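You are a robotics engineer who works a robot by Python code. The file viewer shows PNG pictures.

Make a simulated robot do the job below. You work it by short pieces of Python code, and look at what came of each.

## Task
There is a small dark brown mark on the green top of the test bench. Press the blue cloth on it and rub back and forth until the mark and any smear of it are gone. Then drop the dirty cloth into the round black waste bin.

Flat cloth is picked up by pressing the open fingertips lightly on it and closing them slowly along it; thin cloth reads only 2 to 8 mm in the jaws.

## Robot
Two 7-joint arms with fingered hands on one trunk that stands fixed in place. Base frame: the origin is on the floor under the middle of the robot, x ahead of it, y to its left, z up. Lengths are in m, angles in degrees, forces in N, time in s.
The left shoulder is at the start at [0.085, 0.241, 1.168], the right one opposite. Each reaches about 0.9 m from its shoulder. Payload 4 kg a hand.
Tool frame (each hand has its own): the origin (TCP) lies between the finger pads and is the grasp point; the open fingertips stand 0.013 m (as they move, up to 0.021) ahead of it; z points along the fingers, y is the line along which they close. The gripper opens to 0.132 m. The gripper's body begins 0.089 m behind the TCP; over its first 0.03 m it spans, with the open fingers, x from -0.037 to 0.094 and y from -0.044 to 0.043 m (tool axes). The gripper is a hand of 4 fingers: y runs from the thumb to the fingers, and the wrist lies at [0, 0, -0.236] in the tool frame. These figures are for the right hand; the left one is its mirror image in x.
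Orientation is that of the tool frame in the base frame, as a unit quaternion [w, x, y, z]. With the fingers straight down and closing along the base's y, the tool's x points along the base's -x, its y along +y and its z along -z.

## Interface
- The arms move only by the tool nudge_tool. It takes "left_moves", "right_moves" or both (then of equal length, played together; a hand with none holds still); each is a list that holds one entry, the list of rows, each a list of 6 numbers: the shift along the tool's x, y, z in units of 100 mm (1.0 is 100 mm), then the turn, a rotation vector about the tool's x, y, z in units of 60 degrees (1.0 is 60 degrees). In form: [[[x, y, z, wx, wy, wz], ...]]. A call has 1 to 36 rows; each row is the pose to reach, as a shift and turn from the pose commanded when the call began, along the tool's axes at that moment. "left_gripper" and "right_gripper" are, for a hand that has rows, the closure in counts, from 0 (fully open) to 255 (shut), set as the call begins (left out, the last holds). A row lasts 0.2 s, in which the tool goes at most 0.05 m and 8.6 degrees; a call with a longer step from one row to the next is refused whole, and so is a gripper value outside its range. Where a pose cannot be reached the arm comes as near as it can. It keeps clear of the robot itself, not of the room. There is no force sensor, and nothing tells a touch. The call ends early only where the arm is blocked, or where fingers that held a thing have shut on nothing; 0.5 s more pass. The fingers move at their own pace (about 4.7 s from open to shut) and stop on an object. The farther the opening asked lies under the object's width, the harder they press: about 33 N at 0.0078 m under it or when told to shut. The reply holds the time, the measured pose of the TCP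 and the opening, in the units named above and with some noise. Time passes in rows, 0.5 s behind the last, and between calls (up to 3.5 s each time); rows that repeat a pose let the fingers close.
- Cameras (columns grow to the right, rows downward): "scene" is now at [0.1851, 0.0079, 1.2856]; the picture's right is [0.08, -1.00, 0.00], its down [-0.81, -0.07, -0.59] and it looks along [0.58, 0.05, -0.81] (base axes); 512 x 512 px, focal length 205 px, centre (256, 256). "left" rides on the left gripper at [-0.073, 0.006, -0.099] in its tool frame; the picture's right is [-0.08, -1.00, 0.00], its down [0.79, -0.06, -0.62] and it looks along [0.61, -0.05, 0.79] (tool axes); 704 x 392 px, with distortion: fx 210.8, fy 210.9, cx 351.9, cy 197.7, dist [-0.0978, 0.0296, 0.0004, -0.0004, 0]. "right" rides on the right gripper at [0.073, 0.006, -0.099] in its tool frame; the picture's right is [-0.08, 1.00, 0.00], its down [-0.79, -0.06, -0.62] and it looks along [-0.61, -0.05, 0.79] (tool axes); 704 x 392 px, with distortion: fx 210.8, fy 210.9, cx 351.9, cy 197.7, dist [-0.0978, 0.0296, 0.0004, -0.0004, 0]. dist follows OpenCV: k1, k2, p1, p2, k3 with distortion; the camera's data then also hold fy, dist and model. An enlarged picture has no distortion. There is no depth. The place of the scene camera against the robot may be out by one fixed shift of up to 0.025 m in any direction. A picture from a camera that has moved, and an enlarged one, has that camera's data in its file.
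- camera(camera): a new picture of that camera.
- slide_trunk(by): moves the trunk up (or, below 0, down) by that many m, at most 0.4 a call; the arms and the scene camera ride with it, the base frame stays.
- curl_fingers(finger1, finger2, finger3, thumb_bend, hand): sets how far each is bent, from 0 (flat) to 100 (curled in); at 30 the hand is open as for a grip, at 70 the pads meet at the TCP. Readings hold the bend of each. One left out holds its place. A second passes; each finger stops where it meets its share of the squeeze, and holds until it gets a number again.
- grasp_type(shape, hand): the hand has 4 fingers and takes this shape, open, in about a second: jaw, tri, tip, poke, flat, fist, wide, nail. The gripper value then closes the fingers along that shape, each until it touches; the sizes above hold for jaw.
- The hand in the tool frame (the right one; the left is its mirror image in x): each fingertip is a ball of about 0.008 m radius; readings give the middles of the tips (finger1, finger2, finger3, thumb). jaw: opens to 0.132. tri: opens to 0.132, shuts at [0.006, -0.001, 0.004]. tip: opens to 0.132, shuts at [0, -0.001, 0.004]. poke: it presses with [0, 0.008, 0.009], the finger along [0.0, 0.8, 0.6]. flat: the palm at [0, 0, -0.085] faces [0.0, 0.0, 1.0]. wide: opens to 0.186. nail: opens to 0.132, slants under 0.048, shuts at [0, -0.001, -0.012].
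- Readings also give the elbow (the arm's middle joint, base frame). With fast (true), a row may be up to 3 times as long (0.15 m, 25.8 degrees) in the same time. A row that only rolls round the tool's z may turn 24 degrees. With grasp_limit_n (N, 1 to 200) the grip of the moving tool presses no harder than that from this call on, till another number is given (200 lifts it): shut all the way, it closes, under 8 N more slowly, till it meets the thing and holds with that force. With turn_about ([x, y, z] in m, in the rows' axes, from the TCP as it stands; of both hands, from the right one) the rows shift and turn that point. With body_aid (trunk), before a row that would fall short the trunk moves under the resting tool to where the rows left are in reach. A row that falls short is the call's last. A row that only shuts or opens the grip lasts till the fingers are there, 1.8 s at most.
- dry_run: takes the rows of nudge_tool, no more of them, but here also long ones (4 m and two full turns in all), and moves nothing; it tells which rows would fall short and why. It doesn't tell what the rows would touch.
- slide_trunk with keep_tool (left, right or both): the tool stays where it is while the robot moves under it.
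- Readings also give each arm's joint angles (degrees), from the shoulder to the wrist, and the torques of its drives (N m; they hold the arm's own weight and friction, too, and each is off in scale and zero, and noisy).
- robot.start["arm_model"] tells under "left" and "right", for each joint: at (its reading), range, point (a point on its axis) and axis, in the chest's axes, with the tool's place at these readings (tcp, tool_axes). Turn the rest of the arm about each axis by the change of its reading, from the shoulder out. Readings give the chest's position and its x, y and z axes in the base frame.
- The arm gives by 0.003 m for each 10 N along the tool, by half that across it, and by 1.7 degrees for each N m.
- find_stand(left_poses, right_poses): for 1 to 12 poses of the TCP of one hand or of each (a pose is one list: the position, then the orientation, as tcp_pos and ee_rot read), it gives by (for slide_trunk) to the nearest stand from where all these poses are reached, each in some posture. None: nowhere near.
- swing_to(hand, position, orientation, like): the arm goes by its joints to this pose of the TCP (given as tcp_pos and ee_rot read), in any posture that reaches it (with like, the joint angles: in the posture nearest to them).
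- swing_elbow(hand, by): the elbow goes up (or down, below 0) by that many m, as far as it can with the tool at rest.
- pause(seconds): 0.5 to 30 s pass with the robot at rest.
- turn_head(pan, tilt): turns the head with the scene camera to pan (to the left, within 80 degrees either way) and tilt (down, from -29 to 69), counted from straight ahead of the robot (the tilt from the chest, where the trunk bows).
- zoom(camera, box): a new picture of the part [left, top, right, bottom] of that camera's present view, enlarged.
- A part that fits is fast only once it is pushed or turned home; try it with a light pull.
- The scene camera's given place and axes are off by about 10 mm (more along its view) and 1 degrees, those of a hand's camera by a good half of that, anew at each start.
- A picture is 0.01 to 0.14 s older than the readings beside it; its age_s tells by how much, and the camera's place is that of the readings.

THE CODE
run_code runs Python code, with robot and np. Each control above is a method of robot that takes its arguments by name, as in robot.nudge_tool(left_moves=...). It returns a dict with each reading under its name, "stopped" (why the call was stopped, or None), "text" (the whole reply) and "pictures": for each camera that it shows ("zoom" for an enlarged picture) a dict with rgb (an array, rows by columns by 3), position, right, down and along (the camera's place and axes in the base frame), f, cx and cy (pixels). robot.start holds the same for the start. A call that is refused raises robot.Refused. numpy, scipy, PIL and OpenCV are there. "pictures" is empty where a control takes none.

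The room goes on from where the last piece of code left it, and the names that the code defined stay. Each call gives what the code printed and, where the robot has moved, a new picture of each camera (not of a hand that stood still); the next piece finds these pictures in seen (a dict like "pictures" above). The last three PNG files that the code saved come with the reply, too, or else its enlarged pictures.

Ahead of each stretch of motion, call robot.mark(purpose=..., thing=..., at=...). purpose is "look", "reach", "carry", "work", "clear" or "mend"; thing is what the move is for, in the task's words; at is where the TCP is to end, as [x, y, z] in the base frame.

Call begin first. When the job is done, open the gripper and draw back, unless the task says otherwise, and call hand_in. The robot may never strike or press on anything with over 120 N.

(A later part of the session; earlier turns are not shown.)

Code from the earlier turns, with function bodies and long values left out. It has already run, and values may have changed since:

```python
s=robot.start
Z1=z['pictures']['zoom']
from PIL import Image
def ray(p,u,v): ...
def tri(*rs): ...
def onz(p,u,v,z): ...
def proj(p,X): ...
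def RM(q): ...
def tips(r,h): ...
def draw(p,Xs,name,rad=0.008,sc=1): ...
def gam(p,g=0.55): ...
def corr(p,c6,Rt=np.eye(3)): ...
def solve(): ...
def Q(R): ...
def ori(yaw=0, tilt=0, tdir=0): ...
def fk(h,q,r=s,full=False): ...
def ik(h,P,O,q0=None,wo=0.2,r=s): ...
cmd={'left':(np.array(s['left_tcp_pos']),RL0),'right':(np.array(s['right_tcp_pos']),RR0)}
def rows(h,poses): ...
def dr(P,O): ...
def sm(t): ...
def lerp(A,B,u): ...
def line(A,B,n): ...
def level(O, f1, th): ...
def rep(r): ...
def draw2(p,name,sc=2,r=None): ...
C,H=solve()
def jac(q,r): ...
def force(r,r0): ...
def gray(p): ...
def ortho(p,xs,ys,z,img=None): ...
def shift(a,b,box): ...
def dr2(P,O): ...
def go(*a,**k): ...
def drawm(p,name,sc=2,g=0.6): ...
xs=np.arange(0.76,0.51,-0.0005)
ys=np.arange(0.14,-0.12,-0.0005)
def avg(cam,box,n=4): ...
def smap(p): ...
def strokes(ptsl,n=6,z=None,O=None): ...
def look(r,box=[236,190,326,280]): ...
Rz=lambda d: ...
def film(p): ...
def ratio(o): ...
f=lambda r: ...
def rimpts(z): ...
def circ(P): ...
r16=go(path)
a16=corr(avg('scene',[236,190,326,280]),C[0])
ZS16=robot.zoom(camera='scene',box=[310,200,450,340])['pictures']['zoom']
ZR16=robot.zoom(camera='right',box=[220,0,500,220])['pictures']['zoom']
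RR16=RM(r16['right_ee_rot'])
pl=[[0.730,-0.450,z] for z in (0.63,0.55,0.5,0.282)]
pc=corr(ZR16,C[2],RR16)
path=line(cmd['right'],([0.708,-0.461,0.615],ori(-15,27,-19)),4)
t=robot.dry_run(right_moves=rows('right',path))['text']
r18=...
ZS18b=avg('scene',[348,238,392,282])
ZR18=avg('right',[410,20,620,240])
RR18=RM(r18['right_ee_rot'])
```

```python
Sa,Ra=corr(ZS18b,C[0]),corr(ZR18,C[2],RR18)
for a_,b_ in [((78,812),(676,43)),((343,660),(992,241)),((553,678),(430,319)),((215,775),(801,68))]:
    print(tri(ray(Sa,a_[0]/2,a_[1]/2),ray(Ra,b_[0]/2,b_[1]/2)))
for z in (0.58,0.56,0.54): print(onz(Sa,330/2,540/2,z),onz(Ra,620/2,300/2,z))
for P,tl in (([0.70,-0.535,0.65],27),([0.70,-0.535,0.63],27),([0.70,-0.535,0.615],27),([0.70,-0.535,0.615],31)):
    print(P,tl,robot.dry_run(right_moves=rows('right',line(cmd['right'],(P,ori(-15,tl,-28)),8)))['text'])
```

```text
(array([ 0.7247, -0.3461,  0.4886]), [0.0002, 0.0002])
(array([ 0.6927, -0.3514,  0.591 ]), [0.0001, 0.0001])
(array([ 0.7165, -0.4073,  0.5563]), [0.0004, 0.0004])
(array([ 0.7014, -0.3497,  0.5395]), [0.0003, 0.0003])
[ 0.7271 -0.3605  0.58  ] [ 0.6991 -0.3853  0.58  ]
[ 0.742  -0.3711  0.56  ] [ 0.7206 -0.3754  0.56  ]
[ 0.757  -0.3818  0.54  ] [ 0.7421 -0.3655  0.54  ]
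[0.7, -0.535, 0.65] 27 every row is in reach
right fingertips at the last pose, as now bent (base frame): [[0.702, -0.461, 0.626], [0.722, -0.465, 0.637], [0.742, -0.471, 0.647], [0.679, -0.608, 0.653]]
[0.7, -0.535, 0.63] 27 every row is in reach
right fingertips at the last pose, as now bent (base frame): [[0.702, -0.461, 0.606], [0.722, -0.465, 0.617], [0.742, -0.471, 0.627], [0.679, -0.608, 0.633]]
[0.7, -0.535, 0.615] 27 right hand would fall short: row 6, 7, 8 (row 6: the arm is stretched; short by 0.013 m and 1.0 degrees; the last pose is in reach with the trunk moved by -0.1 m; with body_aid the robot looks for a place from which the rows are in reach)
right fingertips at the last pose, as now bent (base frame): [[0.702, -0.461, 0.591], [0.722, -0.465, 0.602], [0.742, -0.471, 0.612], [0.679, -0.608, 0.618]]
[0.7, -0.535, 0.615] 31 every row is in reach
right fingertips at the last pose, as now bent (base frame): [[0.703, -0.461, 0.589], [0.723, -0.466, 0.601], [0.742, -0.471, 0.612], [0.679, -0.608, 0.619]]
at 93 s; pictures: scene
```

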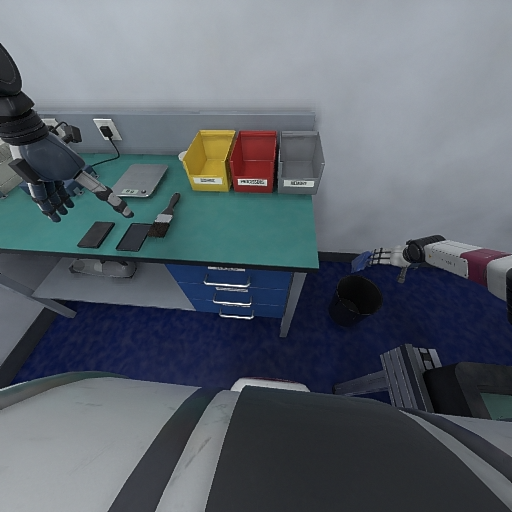

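```python
path=line(cmd['right'],([0.704,-0.537,0.635],ori(-15,27,-28)),8)
t=robot.dry_run(right_moves=rows('right',path))['text'];print(t)
if 'every row' in t:
    robot.mark(purpose='mend',thing='dirty cloth',at=[0.704,-0.537,0.635])
    r19=go(path)
    if not r19['stopped']:
        r20=robot.curl_fingers(hand='right',finger1=58,finger2=25,finger3=58);rep(r20)
    Z=avg('scene',[310,210,440,340]);Z['rgb']=Z['rgb'].astype(np.uint8);draw(gam(Z,0.5),[],'a.png',sc=2)
```

```text
every row is in reach
right fingertips at the last pose, as now bent (base frame): [[0.706, -0.463, 0.611], [0.726, -0.467, 0.622], [0.746, -0.473, 0.632], [0.683, -0.61, 0.638]]
stopped None t 95.3
right_tcp_pos [0.7041, -0.5367, 0.6337]
right_width 0.1315
right_bend [30.0, 30.0, 30.0, 30.0]
right_fingertips [[0.023, 0.0743, 0.0052], [0.0001, 0.0738, 0.0043], [-0.0234, 0.0725, 0.0053], [-0.0004, -0.076, 0.0038]]
right_joint angles [67.1, 26.7, 78.8, 10.6, 103.1, 32.2, 91.3]
right_joint torques [25.15, 6.28, 2.41, -3.45, -0.05, -0.79, 0.03]
chest position [0.0651, 0.0004, 1.1699]
err mm [ 0.1  0.3 -1.3] deg [-0.01 -0.05 -0.12]
tips [[ 0.7071 -0.4621  0.6113]
 [ 0.7266 -0.4672  0.6223]
 [ 0.7471 -0.4736  0.632 ]
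 [ 0.6845 -0.6101  0.6382]]
stopped None t 97.0
right_tcp_pos [0.7036, -0.5374, 0.6337]
right_width 0.0969
right_bend [53.0, 25.0, 53.0, 31.0]
right_fingertips [[0.0225, 0.0346, 0.0081], [0.0004, 0.0791, 0.0031], [-0.023, 0.0346, 0.008], [0.0, -0.0748, 0.0035]]
right_joint angles [67.1, 26.9, 78.9, 10.8, 103.2, 32.1, 91.2]
right_joint torques [24.59, 6.16, 3.03, -2.88, -0.05, -0.73, 0.04]
chest position [0.0647, 0.0001, 1.1699]
err mm [-0.4 -0.4 -1.3] deg [ 0.09 -0.17 -0.09]
tips [[ 0.697  -0.5014  0.613 ]
 [ 0.7268 -0.4625  0.6229]
 [ 0.7366 -0.5109  0.6334]
 [ 0.6839 -0.6095  0.638 ]]
at 98 s; pictures: scene, right, a.png
```

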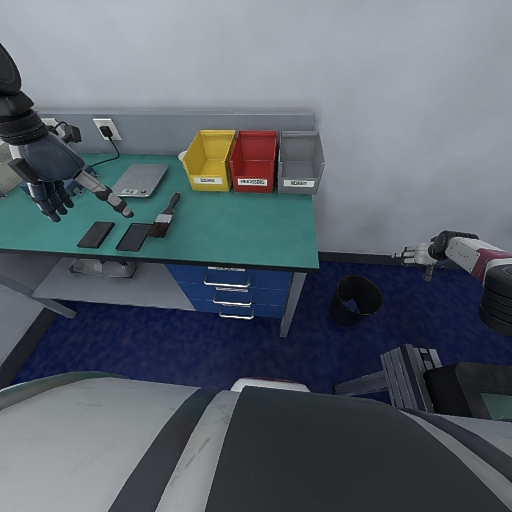

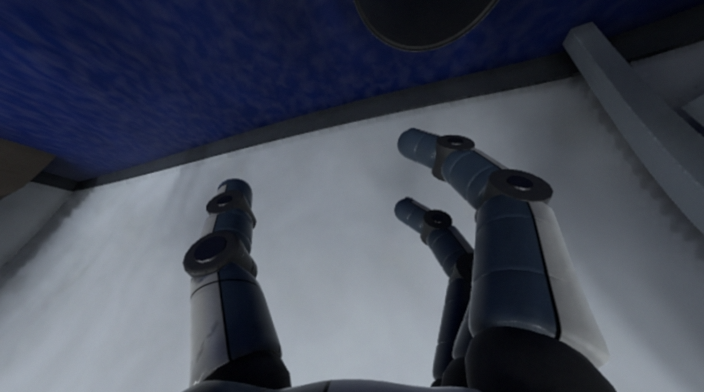

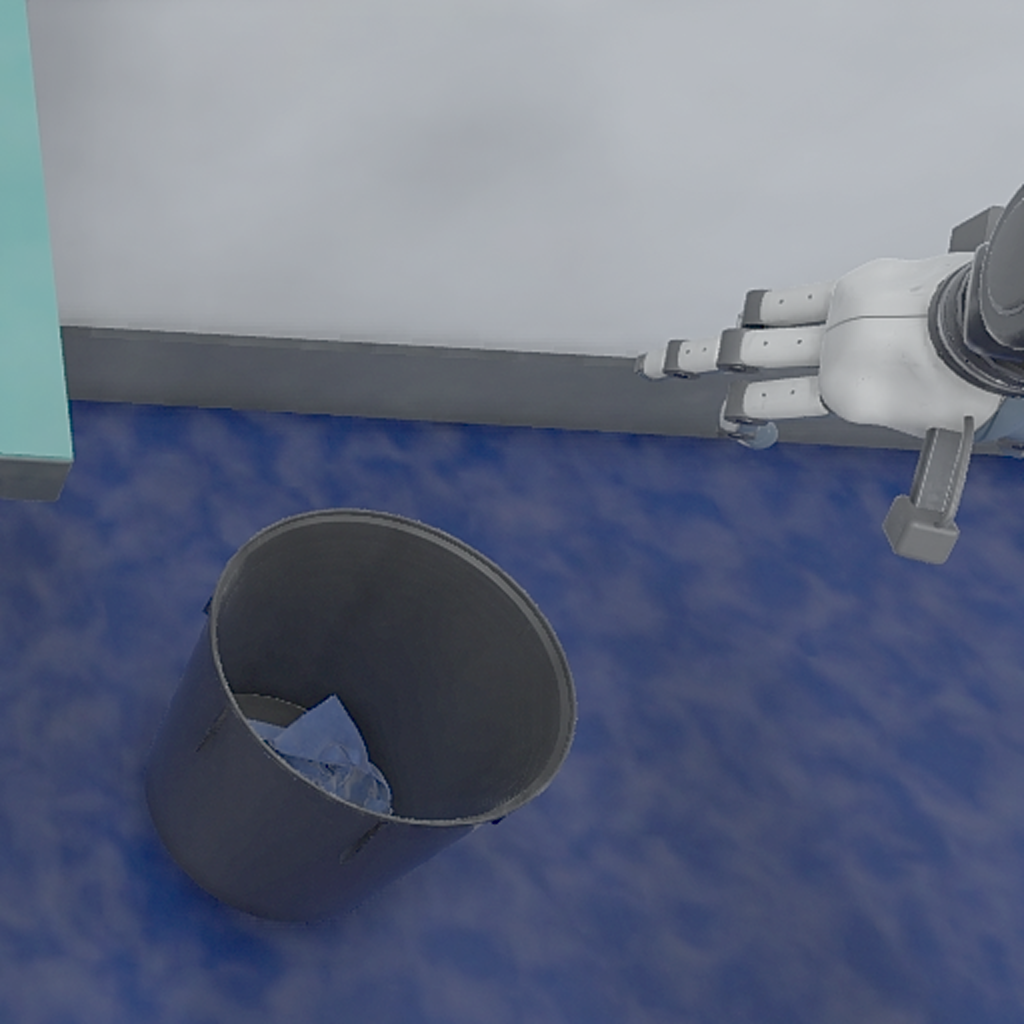

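```python
path=line(cmd['right'],([0.62,-0.46,0.90],ori(-10,10,-20)),11)
t=robot.dry_run(right_moves=rows('right',path))['text'];print(t)
if 'every row' in t:
    robot.mark(purpose='clear',thing='waste bin',at=[0.62,-0.46,0.90])
    r21=go(path,right_gripper=0)
    now=robot.camera(camera='scene')['pictures']['scene']['rgb']
    Image.fromarray(np.hstack([s['pictures']['scene']['rgb'],now])).save('a.png')
    Z=robot.zoom(camera='scene',box=[180,170,330,290])['pictures']['zoom']
    Image.fromarray(np.hstack([Z1['rgb'],Z['rgb']])).save('b.png')
    Z=robot.zoom(camera='right',box=[280,0,450,130])['pictures']['zoom'];draw(gam(Z,0.6),[],'c.png')
```

```text
every row is in reach
right fingertips at the last pose, as now bent (base frame): [[0.603, -0.427, 0.888], [0.633, -0.383, 0.893], [0.647, -0.435, 0.896], [0.606, -0.534, 0.897]]
stopped None t 100.1
right_tcp_pos [0.6169, -0.4591, 0.8975]
right_width 0.1316
right_bend [30.0, 30.0, 30.0, 30.0]
right_fingertips [[0.0231, 0.0742, 0.005], [0.0004, 0.0736, 0.0054], [-0.0233, 0.0734, 0.005], [0.0, -0.0748, 0.0035]]
right_joint angles [112.4, 59.7, 61.6, 83.1, 92.2, 67.8, 122.7]
right_joint torques [20.54, -3.79, 8.05, -2.17, -0.07, -0.2, -0.02]
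chest position [0.0646, 0.0001, 1.1702]
err mm [-3.1  0.9 -2.5] deg [-0.08 -0.32 -0.02]
tips [[ 0.6085 -0.3825  0.8862]
 [ 0.6304 -0.387   0.8899]
 [ 0.6533 -0.3911  0.8945]
 [ 0.6043 -0.5329  0.8963]]
at 100 s; pictures: scene, right, a.png, b.png, c.png
```

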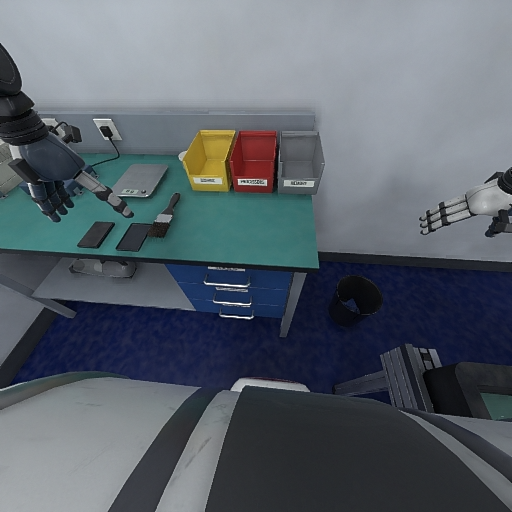

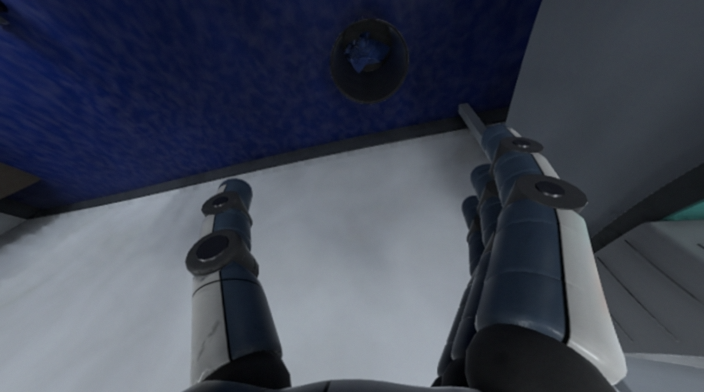

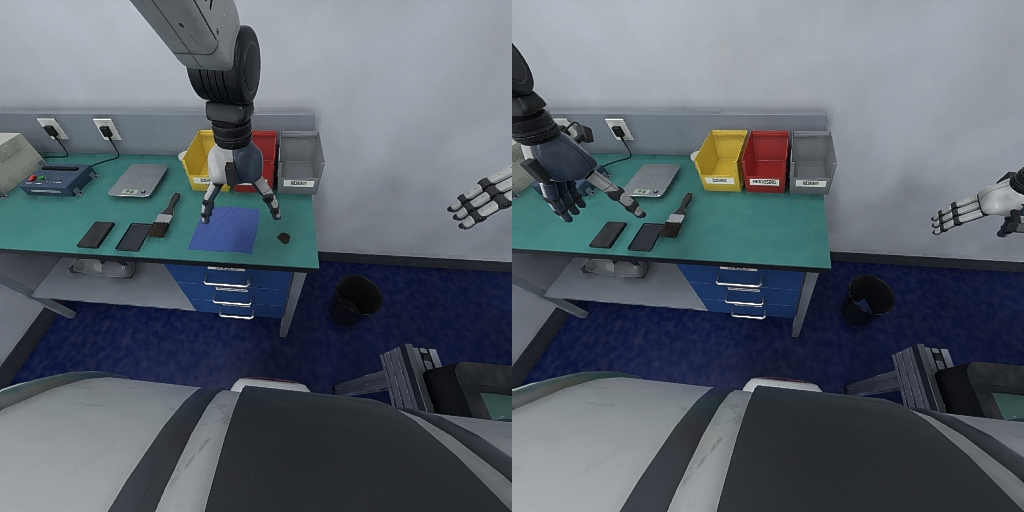

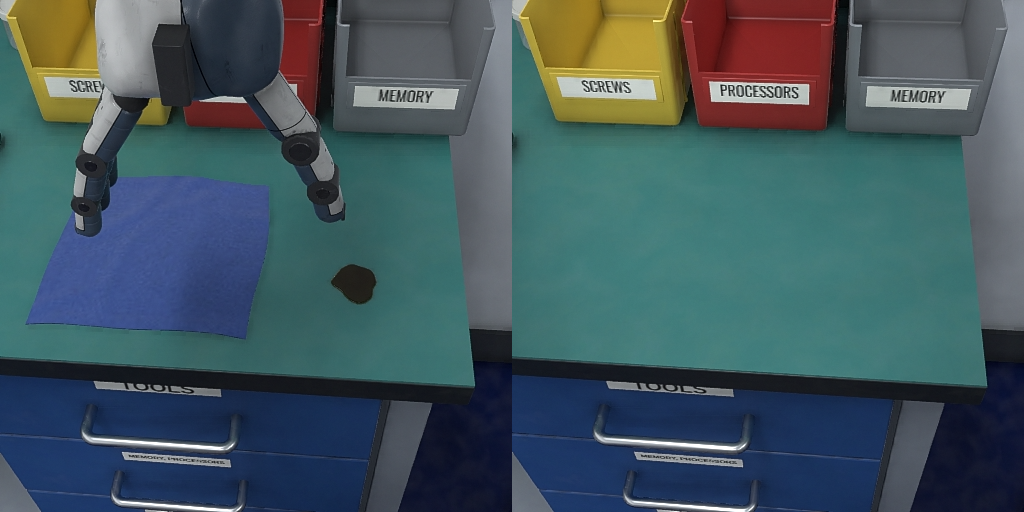

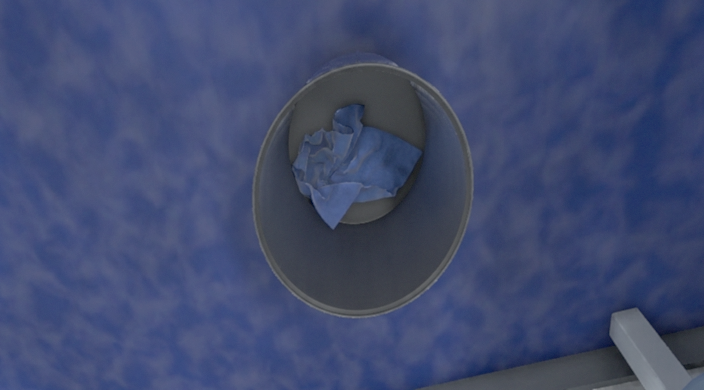

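Request:
hand_in()

```text
Handed in.
```

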